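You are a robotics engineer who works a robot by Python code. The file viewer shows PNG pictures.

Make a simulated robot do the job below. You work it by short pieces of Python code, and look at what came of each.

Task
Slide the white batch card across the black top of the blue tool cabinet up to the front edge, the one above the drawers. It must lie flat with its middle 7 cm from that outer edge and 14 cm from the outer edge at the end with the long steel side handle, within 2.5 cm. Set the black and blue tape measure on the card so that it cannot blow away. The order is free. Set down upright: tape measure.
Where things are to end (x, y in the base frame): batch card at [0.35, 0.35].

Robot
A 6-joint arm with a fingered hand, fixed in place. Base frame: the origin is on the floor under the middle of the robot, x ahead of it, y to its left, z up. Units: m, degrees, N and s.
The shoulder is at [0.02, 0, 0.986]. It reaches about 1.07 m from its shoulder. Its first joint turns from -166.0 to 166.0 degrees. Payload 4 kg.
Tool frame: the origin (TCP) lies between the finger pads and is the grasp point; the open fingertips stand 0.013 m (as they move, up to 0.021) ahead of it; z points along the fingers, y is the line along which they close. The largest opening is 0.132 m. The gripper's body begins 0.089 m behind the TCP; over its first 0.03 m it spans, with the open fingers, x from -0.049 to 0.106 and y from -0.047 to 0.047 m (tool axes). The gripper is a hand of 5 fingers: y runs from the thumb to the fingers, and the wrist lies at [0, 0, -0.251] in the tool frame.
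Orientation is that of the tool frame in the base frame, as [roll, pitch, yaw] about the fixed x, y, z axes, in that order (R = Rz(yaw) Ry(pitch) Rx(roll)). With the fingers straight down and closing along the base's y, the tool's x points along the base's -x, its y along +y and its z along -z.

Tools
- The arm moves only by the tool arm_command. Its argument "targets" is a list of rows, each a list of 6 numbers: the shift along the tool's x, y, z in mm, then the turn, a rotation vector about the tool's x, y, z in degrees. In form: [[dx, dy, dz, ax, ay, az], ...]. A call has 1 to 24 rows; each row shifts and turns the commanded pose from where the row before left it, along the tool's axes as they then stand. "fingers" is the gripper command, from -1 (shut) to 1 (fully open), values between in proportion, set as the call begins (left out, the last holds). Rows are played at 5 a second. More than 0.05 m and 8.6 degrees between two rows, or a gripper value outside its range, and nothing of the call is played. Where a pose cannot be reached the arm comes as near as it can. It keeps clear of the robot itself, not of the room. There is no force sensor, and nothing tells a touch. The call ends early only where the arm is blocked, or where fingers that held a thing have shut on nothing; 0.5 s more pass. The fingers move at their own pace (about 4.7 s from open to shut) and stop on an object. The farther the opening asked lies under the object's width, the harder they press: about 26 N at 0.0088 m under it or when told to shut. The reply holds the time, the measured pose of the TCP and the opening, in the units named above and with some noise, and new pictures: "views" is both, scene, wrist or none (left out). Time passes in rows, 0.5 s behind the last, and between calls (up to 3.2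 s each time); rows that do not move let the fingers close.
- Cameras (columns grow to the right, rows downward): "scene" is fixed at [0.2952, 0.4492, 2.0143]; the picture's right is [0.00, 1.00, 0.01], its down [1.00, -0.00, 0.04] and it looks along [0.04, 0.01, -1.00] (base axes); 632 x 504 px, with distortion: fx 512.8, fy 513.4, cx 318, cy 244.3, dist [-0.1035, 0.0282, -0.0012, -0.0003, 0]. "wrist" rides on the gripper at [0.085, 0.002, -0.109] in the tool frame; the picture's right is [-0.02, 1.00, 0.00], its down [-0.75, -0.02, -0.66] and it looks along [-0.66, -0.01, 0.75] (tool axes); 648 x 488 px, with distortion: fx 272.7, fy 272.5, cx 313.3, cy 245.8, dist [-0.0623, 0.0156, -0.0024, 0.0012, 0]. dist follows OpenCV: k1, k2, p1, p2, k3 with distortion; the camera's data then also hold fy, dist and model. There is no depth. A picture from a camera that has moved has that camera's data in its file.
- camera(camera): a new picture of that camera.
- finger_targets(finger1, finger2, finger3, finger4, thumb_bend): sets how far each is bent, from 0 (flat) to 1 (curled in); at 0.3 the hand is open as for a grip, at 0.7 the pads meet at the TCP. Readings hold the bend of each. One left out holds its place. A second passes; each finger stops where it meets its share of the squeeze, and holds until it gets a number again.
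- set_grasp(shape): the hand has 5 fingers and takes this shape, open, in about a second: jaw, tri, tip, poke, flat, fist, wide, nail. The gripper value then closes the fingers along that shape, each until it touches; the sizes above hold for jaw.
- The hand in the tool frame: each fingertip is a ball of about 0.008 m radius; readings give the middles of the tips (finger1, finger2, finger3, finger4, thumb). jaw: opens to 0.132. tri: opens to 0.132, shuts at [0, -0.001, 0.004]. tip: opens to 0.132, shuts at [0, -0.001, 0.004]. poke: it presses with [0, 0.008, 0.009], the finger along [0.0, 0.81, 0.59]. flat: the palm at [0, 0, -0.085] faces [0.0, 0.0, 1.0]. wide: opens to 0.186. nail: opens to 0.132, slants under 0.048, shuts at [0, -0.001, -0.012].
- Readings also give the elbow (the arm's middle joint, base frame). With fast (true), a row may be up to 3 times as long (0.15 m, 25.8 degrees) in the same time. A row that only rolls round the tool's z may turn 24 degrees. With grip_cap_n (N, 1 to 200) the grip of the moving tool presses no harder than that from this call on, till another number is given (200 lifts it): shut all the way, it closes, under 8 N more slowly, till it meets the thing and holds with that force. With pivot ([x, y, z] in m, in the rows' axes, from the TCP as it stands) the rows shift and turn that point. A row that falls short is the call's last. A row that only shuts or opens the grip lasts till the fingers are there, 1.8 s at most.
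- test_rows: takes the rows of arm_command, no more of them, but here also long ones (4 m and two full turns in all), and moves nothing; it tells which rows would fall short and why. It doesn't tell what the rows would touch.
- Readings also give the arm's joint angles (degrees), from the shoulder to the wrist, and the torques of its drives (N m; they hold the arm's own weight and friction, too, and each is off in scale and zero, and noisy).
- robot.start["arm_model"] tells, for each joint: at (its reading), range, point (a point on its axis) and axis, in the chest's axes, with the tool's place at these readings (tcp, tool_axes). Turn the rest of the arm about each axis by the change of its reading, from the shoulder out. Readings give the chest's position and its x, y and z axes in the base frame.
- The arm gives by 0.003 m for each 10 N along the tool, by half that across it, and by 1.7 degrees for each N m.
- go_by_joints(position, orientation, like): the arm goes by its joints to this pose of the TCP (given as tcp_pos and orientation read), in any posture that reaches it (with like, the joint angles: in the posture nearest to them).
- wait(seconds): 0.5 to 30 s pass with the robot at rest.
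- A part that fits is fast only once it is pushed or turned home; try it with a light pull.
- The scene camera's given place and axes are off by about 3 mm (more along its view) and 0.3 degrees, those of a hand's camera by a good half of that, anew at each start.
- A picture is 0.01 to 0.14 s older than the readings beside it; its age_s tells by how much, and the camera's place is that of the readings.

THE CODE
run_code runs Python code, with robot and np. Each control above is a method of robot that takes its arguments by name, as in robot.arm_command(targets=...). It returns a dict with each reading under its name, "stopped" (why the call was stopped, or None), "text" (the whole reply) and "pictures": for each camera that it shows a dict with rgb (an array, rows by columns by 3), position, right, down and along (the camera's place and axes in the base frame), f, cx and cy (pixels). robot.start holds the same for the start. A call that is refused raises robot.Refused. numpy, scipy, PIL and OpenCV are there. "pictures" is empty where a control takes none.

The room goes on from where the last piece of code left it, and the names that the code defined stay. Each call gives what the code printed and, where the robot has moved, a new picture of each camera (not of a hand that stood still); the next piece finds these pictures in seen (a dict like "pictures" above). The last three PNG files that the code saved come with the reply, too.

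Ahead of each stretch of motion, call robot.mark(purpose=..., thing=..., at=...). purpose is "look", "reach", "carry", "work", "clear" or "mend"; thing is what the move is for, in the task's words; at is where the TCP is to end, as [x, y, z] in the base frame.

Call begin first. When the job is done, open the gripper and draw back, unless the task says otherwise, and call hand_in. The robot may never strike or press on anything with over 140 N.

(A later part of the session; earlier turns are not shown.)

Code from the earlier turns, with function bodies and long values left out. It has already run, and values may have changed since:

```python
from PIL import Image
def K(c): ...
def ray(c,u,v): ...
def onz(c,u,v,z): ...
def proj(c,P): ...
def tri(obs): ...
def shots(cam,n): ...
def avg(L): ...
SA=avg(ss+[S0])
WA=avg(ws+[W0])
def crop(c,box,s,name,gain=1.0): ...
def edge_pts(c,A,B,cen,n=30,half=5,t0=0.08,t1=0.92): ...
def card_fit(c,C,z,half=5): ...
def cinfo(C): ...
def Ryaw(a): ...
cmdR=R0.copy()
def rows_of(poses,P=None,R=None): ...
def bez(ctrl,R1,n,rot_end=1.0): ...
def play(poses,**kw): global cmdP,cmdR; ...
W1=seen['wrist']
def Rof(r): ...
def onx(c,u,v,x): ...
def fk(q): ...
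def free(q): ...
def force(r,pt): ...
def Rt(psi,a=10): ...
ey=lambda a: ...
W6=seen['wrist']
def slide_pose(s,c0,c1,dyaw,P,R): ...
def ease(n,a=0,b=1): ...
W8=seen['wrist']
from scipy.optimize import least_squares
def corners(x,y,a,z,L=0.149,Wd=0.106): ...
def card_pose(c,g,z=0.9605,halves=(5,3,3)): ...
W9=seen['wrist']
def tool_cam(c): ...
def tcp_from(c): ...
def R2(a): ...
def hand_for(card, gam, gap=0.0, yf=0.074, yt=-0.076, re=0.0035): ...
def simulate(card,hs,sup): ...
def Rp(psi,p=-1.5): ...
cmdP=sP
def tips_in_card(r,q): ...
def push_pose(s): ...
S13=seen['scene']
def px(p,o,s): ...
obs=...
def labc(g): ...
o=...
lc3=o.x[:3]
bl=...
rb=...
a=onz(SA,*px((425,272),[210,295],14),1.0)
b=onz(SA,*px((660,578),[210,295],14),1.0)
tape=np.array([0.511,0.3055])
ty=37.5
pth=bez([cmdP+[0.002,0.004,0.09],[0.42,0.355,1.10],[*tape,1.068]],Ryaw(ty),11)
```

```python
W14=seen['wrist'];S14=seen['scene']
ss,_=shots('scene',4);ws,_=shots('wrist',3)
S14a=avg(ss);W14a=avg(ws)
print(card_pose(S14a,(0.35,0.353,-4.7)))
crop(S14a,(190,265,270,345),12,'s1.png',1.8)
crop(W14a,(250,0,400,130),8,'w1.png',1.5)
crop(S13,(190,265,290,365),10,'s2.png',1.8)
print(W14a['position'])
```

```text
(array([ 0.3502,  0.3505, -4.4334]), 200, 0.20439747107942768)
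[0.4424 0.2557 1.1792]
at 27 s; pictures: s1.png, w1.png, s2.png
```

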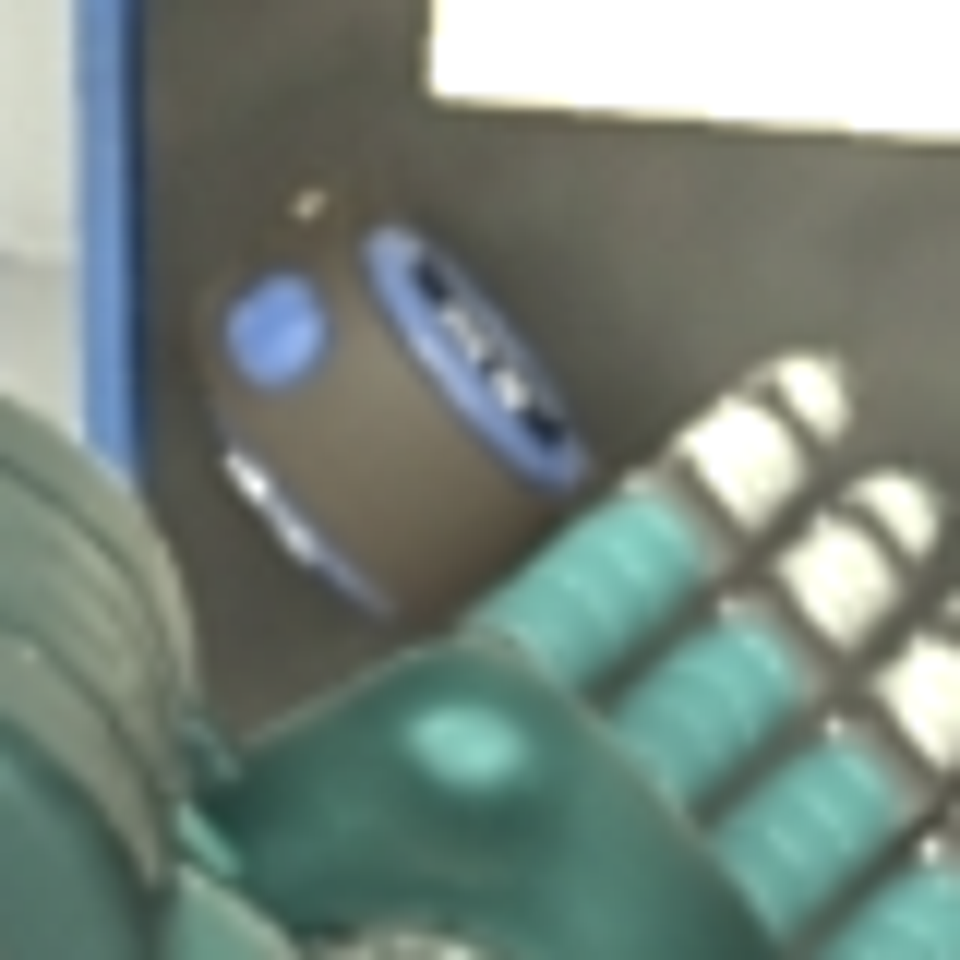

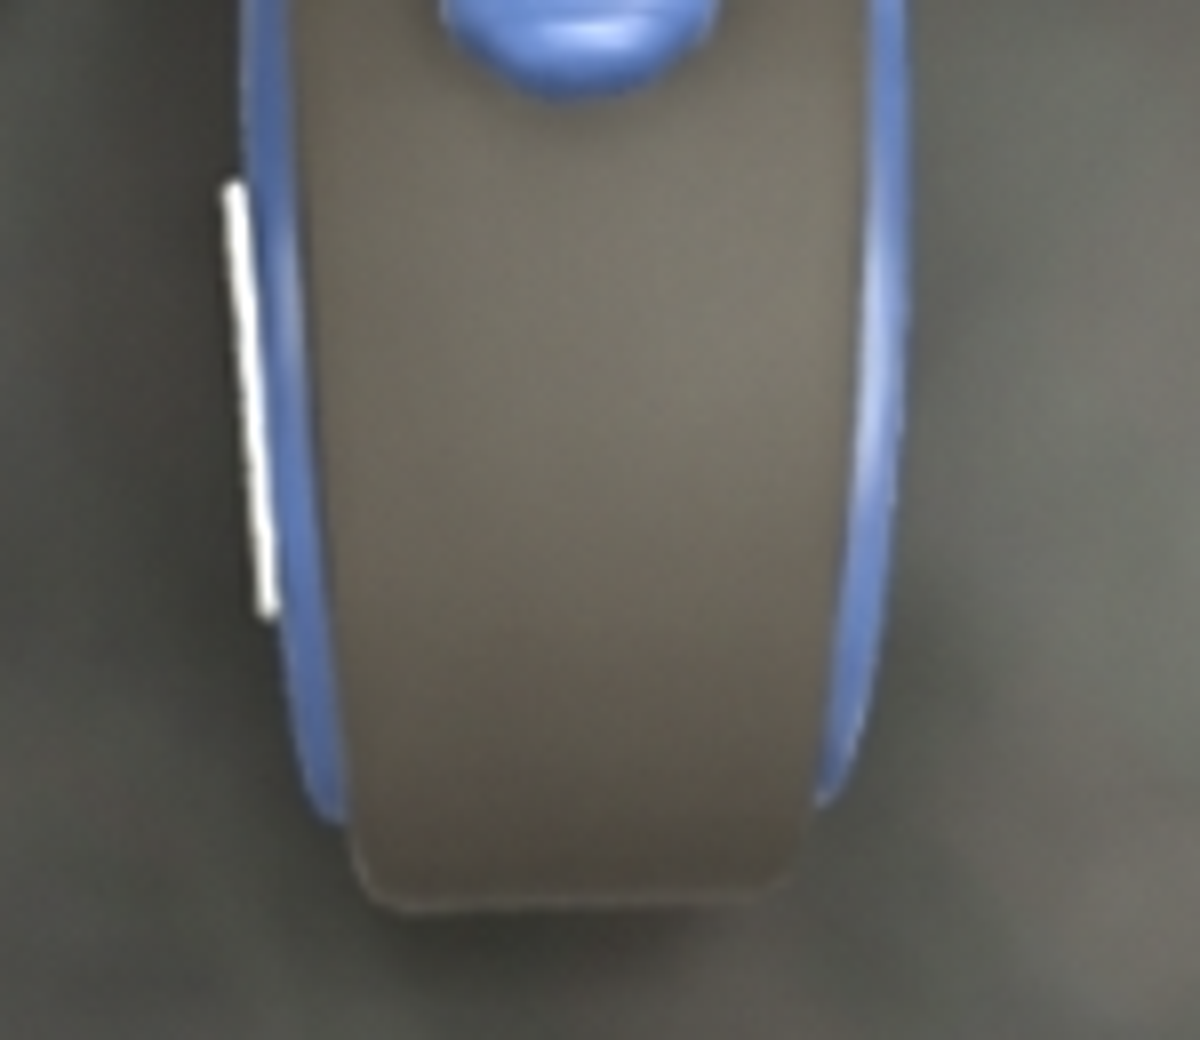

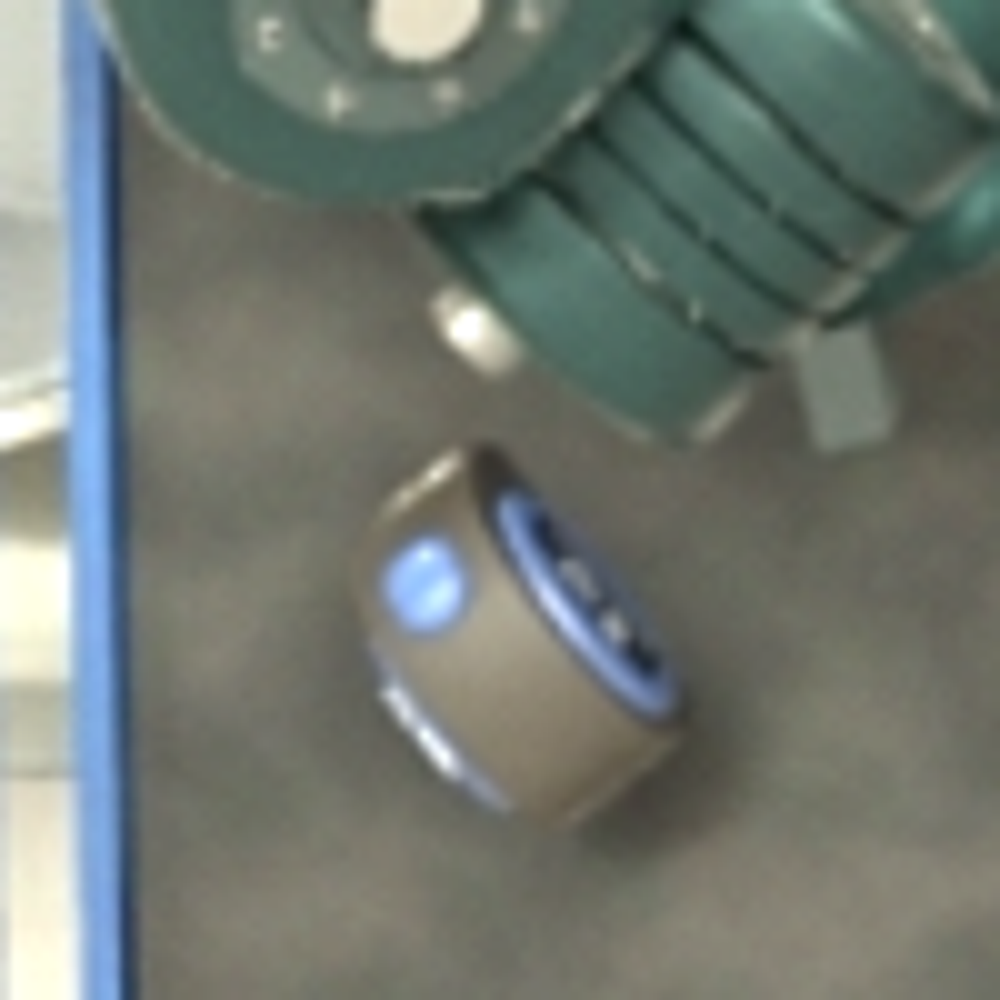

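```python
bo=onz(SA,*px((315,400),[210,295],14),1.024);bn=onz(S14a,*px((277,330),[190,265],12),1.024);print(bn-bo,tape+(bn-bo)[:2])
for n,p,z in(('clip a',(232,185),1.018),('clip b',(268,612),1.018),('discL',(320,822),0.997),('discR',(835,800),0.997),('topL',(305,380),1.024),('topR',(860,360),1.024),('topR out',(908,360),1.02),('backL',(380,908),0.985),('backR',(785,890),0.985)):
    P=onz(W14a,*px(p,[250,0],8),z);print(n,P,(P[:2]-(tape+(bn-bo)[:2]))@R2(ty))
print('rim inner corner',tri([(W9,24,38),(SA,199.7,215.7)]))
print('rim outer back corner',tri([(W14a,124.5,263.5),(SA,200,431),(WA,400.3,268.8)]))
crop(W9,(0,0,100,120),9,'w1.png',1.4)
```

```text
[-0.061  -0.0372  0.    ] [0.45   0.2683]
clip a [0.4539 0.2435 1.018 ] [-0.012  -0.0221]
clip b [0.4714 0.2571 1.018 ] [ 0.0101 -0.0219]
discL [0.4849 0.2681 0.997 ] [ 0.0276 -0.0214]
discR [0.4604 0.299  0.997 ] [0.0269 0.018 ]
topL [0.4588 0.2523 1.024 ] [-0.0027 -0.0181]
topR [0.4389 0.2779 1.024 ] [-0.0029  0.0144]
topR out [0.4371 0.2808 1.02  ] [-0.0026  0.0178]
backL [0.4904 0.2766 0.985 ] [ 0.0371 -0.0179]
backR [0.4693 0.303  0.985 ] [0.0365 0.0159]
rim inner corner (array([0.2822, 0.2209, 0.9645]), [array([-3.17, -4.86]), array([0.05, 0.76])])
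rim outer back corner (array([0.7322, 0.2115, 0.9711]), [array([3.34, 0.41]), array([-1.64,  0.19]), array([0.14, 0.11])])
at 27 s; pictures: w1.png
```

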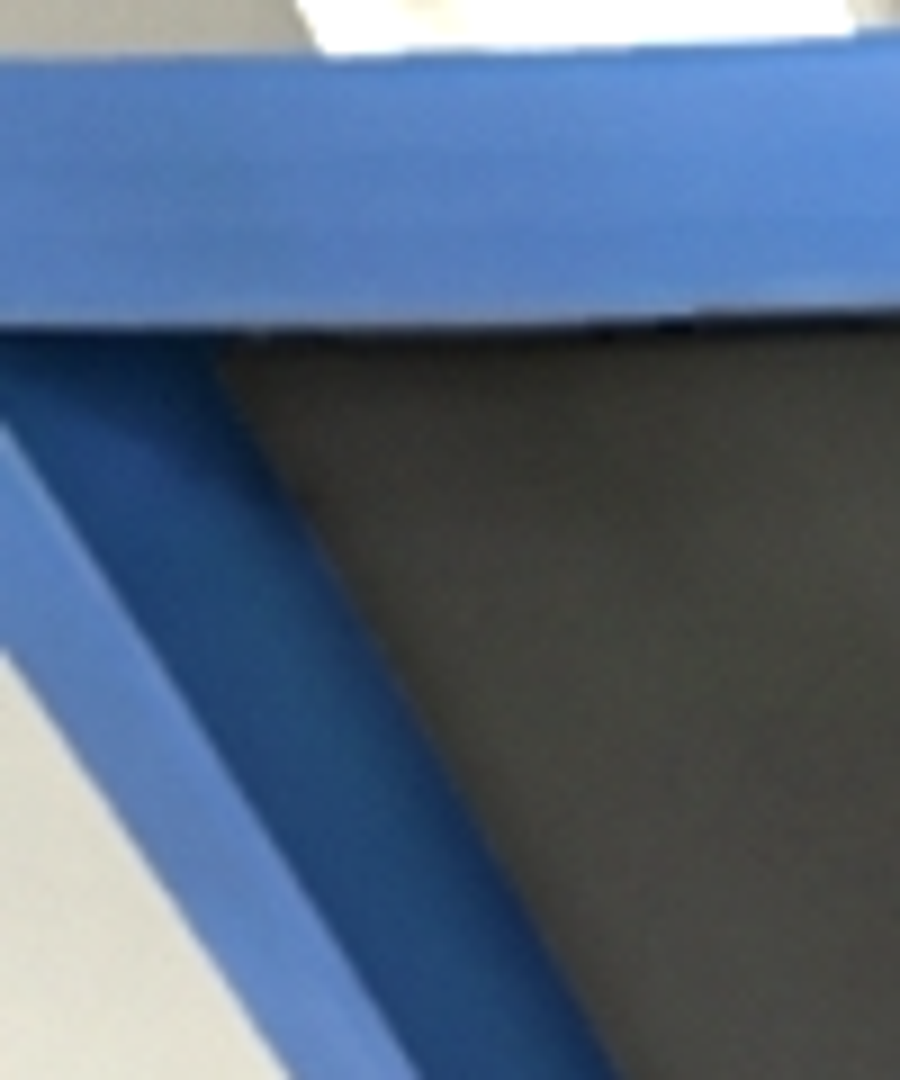

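```python
d=ray(W9,-6,37);print('rim top',W9['position']+d*(0.222-W9['position'][1])/d[1])
tape=np.array([0.4512,0.2667])
robot.mark(purpose="reach",thing="black and blue tape measure",at=[0.4512,0.2667,1.003])
r15=play(bez([[0.455,0.269,1.062],[*tape,1.003]],Ryaw(ty),9),fingers=-0.3,views='none')
```

```text
rim top [0.283 0.222 0.976]
t: 29.5
tcp_pos: [0.4504, 0.2659, 1.0034]
orientation: [-179.8, -0.2, -142.8]
gripper_width: 0.0655
shape: wide
bend: [0.51, 0.5, 0.51, 0.5, 0.5]
fingertips: [[0.0351, 0.0398, 0.0047], [0.0123, 0.0401, 0.0046], [-0.0121, 0.0404, 0.0054], [-0.0344, 0.0403, 0.0051], [-0.0002, -0.0431, 0.0034]]
joint angles: [-31.9, 18.3, 0.0, 102.8, 0.3, 59.1, -95.7]
joint torques: [-0.23, -19.97, 0.83, -7.22, -0.03, 0.03, -0.13]
elbow: [0.1737, 0.0979, 1.4035]
joints allow a turn about the tool's z of: [260.0, -70.0]
chest position: [-0.0007, -0.0003, 0.9855]
chest axes: [[1.0, 0.0, 0.0], [0.0, 1.0, 0.0], [0.0, 0.0, 1.0]]
stopped None cmd [0.4512 0.2667 1.003 ]
at 30 s; pictures: scene, wrist
```

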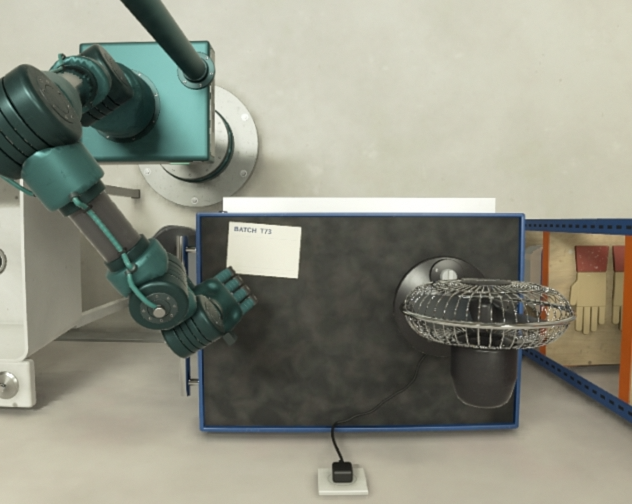

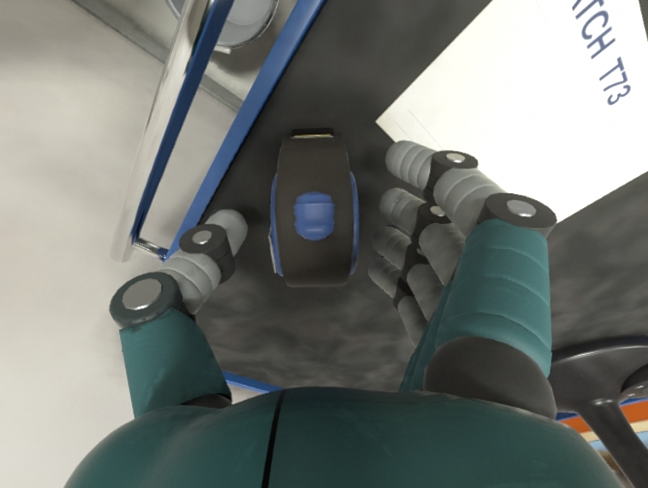

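```python
W15=seen['wrist']
r16=play([(cmdP.copy(),cmdR.copy())],fingers=-1,grip_cap_n=22,views='none')
```

```text
t: 32.0
tcp_pos: [0.4503, 0.2657, 1.0032]
orientation: [-179.9, -0.2, -142.8]
gripper_width: 0.0267
shape: wide
bend: [0.63, 0.63, 0.63, 0.63, 0.61]
fingertips: [[0.0356, 0.0196, 0.0049], [0.0128, 0.0198, 0.005], [-0.0107, 0.0196, 0.0048], [-0.035, 0.0197, 0.005], [0.0004, -0.0248, 0.0032]]
joint angles: [-31.9, 18.3, 0.0, 102.8, 0.3, 59.1, -95.7]
joint torques: [-0.44, -19.93, 1.06, -8.13, -0.01, 0.06, -0.13]
elbow: [0.1743, 0.0953, 1.4045]
joints allow a turn about the tool's z of: [260.0, -70.0]
chest position: [-0.0007, -0.0003, 0.9855]
chest axes: [[1.0, 0.0, 0.0], [0.0, 1.0, 0.0], [0.0, 0.0, 1.0]]
stopped None cmd [0.4512 0.2667 1.003 ]
at 32 s; pictures: scene, wrist
```

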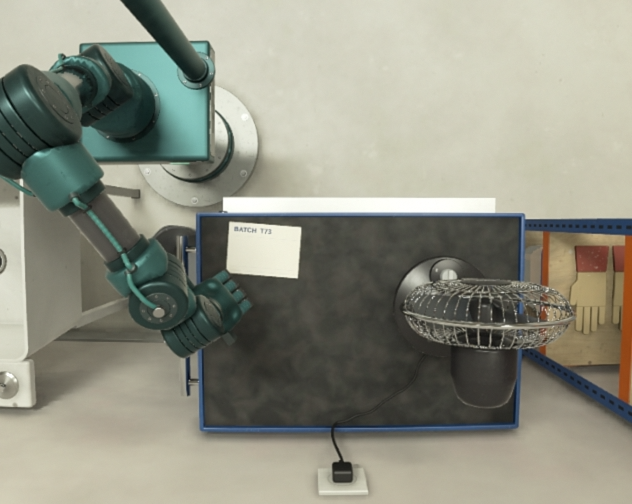

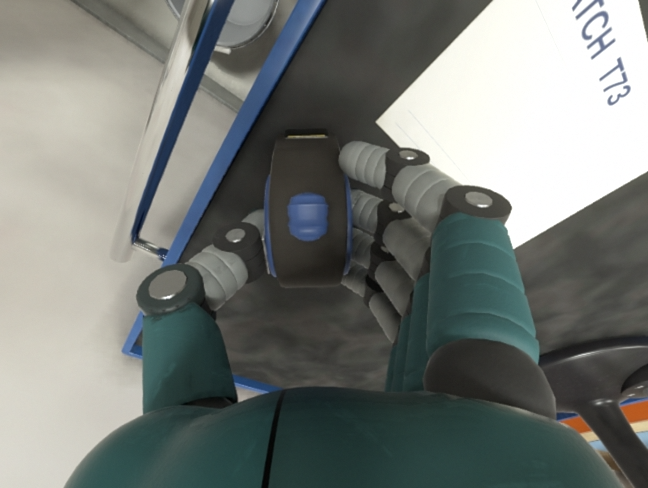

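```python
W16=seen['wrist']
put=np.array([0.3505,0.352])
robot.mark(purpose="carry",thing="black and blue tape measure",at=[0.3505,0.352,1.003])
r17=play(bez([cmdP+[0,0,0.06],[*put,1.065],[*put,1.016]],Ryaw(ty),13),views='none')
```

```text
t: 35.0
tcp_pos: [0.3497, 0.3522, 1.0175]
orientation: [180.0, 0.1, -142.7]
gripper_width: 0.0267
shape: wide
bend: [0.63, 0.63, 0.63, 0.63, 0.61]
fingertips: [[0.0356, 0.0196, 0.0049], [0.0128, 0.0198, 0.005], [-0.0107, 0.0196, 0.0048], [-0.035, 0.0197, 0.005], [0.0004, -0.0248, 0.0032]]
joint angles: [-46.7, 14.6, 0.0, 105.9, -0.2, 59.4, -80.4]
joint torques: [-0.67, -18.99, 0.59, -8.83, -0.04, 0.08, -0.11]
elbow: [0.1288, 0.1124, 1.4143]
joints allow a turn about the tool's z of: [250.0, -90.0]
chest position: [-0.0007, -0.0003, 0.9855]
chest axes: [[1.0, 0.0, 0.0], [0.0, 1.0, 0.0], [0.0, 0.0, 1.0]]
stopped None cmd [0.3505 0.352  1.016 ]
at 35 s; pictures: scene, wrist
```

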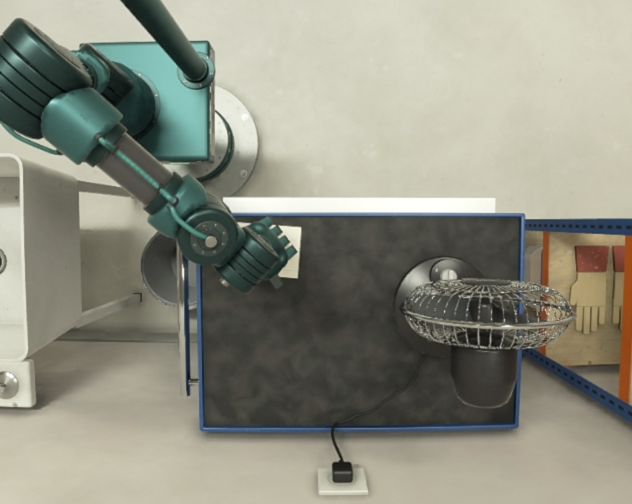

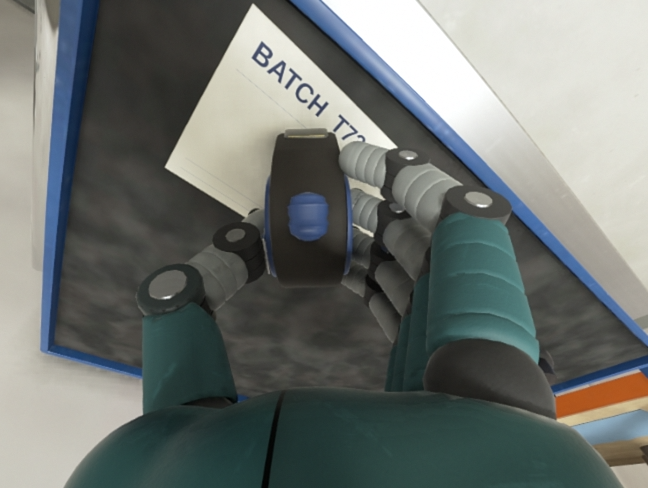

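```python
print(force(r17,np.zeros(3))[0])
r18=play(bez([[*put,1.002]],Ryaw(ty),4),views='none')
print(force(r18,np.zeros(3))[0])
```

```text
[ 0.435  -0.439  -3.8431]
t: 36.0
tcp_pos: [0.351, 0.3527, 1.0031]
orientation: [180.0, 0.1, -142.7]
gripper_width: 0.0267
shape: wide
bend: [0.63, 0.63, 0.63, 0.63, 0.61]
fingertips: [[0.0356, 0.0196, 0.0049], [0.0128, 0.0198, 0.005], [-0.0107, 0.0196, 0.0048], [-0.035, 0.0197, 0.005], [0.0004, -0.0248, 0.0032]]
joint angles: [-46.8, 15.5, 0.0, 107.1, -0.3, 57.4, -80.3]
joint torques: [-0.16, -19.51, 1.14, -8.24, 0.03, 0.12, -0.07]
elbow: [0.1312, 0.1146, 1.4149]
joints allow a turn about the tool's z of: [250.0, -90.0]
chest position: [-0.0007, -0.0003, 0.9855]
chest axes: [[1.0, 0.0, 0.0], [0.0, 1.0, 0.0], [0.0, 0.0, 1.0]]
stopped None cmd [0.3505 0.352  1.002 ]
[ 0.2014  0.2783 -3.6621]
at 36 s; pictures: scene, wrist
```

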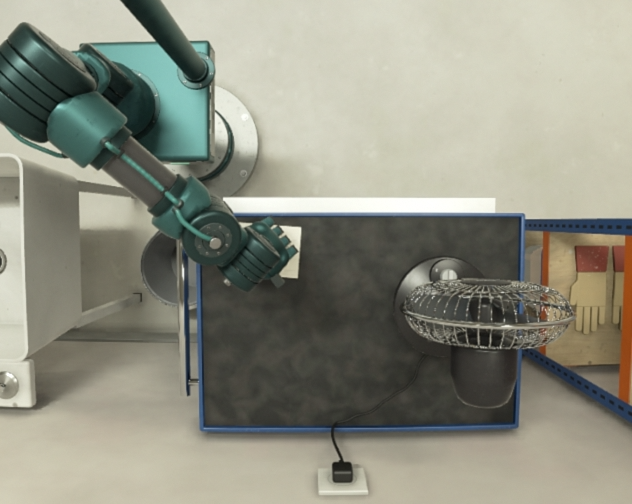

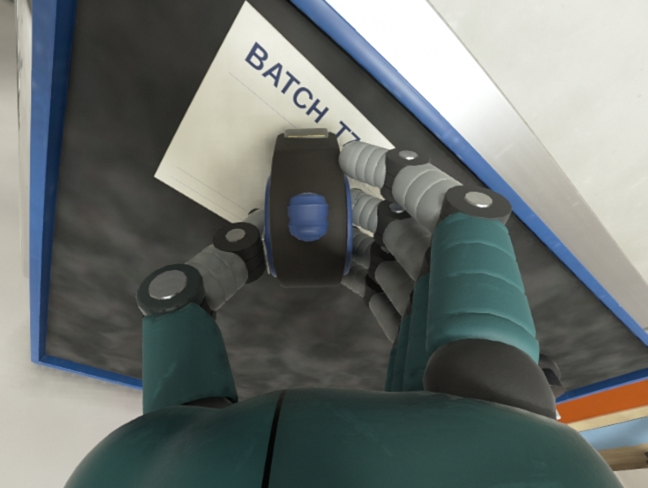

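```python
robot.mark(purpose="clear",thing="black and blue tape measure",at=[0.40,0.20,1.18])
p=cmdP-[0,0,0.001]
r19=play([(p,cmdR.copy())]*4,fingers=-0.25,views='wrist')
Image.fromarray(r19['pictures']['wrist']['rgb']).save('w1.png')
if r19['gripper_width']>0.055:
    r20=play(bez([cmdP+[0,0,0.13],cmdP+[0,0,0.18],[0.40,0.20,1.18]],Ryaw(ty),12),fingers=0.42,views='none')
```

```text
t: 38.4
tcp_pos: [0.3495, 0.353, 1.0029]
orientation: [180.0, 0.1, -142.7]
gripper_width: 0.0689
shape: wide
bend: [0.49, 0.49, 0.49, 0.49, 0.49]
fingertips: [[0.0349, 0.042, 0.0054], [0.0108, 0.0431, 0.0042], [-0.0114, 0.0427, 0.0066], [-0.0357, 0.0432, 0.0054], [0.0007, -0.0443, 0.0033]]
joint angles: [-46.8, 15.5, 0.0, 107.3, -0.2, 57.1, -80.3]
joint torques: [-0.53, -18.15, 0.93, -7.59, 0.02, 0.06, -0.12]
elbow: [0.1312, 0.1146, 1.4149]
joints allow a turn about the tool's z of: [250.0, -90.0]
chest position: [-0.0007, -0.0003, 0.9855]
chest axes: [[1.0, 0.0, 0.0], [0.0, 1.0, 0.0], [0.0, 0.0, 1.0]]
stopped None cmd [0.3505 0.352  1.001 ]
t: 41.3
tcp_pos: [0.3992, 0.1997, 1.1805]
orientation: [179.9, 0.1, -142.7]
gripper_width: 0.1313
shape: wide
bend: [0.3, 0.3, 0.3, 0.3, 0.3]
fingertips: [[0.0357, 0.0742, 0.0052], [0.0115, 0.0746, 0.0057], [-0.0116, 0.0735, 0.0051], [-0.035, 0.0743, 0.0055], [-0.0005, -0.0764, 0.0028]]
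joint angles: [-27.5, 3.7, 0.0, 93.4, -1.7, 82.9, -98.2]
joint torques: [-0.74, -12.94, 0.87, -8.46, 0.03, 0.07, -0.13]
elbow: [0.0816, 0.0314, 1.4372]
joints allow a turn about the tool's z of: [270.0, -70.0]
chest position: [-0.0007, -0.0003, 0.9855]
chest axes: [[1.0, 0.0, 0.0], [0.0, 1.0, 0.0], [0.0, 0.0, 1.0]]
stopped None cmd [0.4  0.2  1.18]
at 41 s; pictures: scene, wrist, w1.png
```

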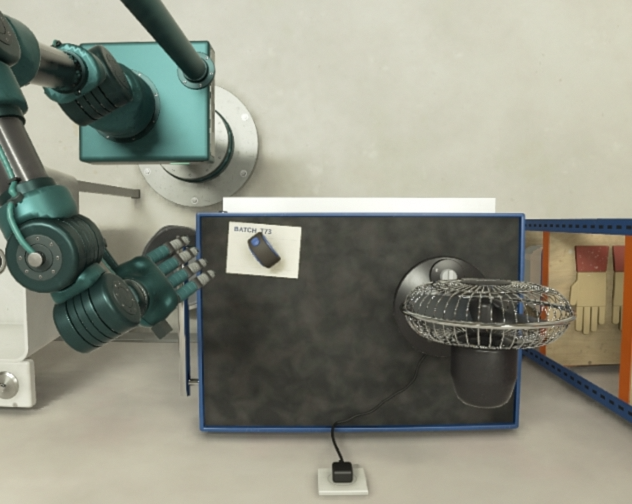

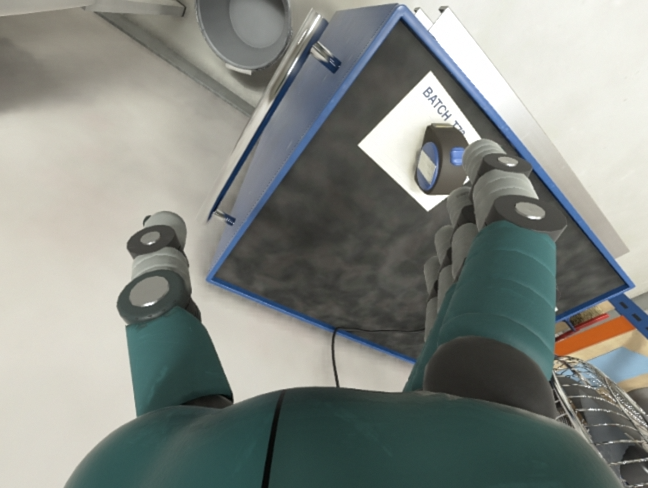

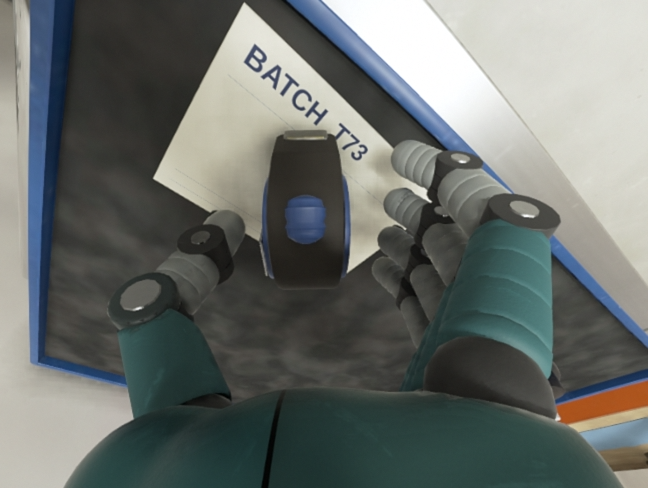

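```python
ss,_=shots('scene',4);SF=avg(ss)
q=card_pose(SF,(0.35,0.351,-4.5));print(q)
cr=onz(SF,196,212.5,0.973);print('outer corner',cr,'distances',q[0][:2]-cr[:2])
crop(SF,(185,195,325,300),8,'s1.png')
a=np.abs(SF['rgb']*SA['rgb'][:150,350:].mean()/SF['rgb'][:150,350:].mean()-SA['rgb']).mean(2)
Image.fromarray(np.clip(a*4,0,255).astype(np.uint8)).save('d.png')
```

```text
(array([ 0.3502,  0.3505, -4.4311]), 200, 0.20259577814326324)
outer corner [0.2743 0.2152 0.973 ] distances [0.0759 0.1353]
at 41 s; pictures: s1.png, d.png
```

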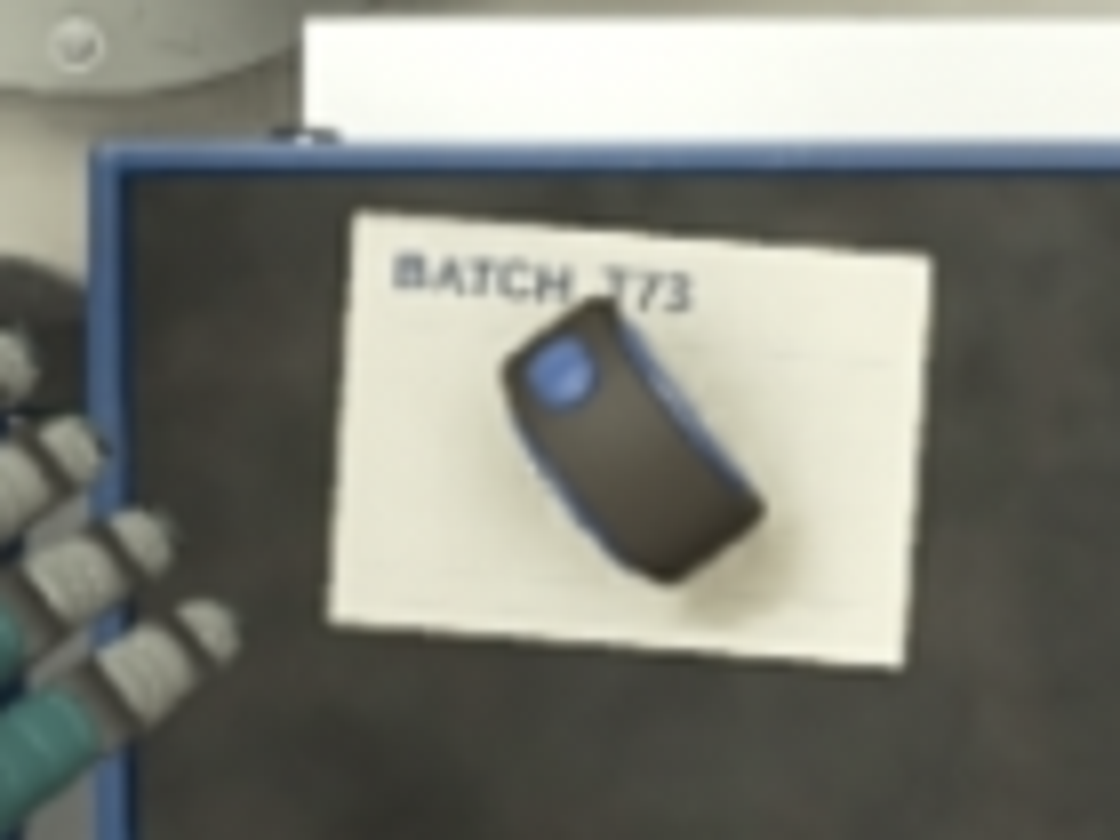

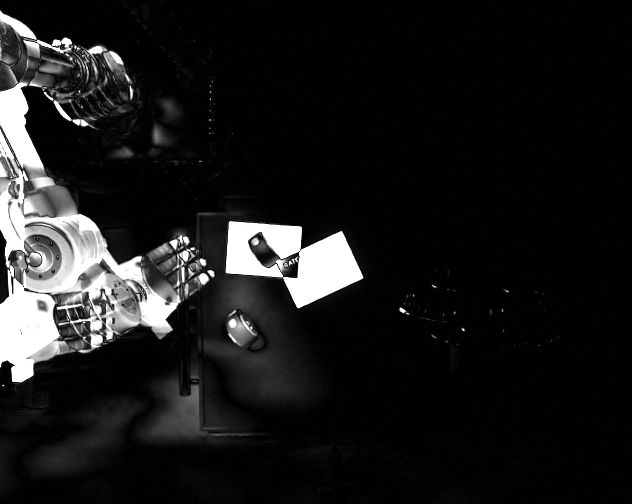

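Request:
hand_in()

```text
Handed in.
```

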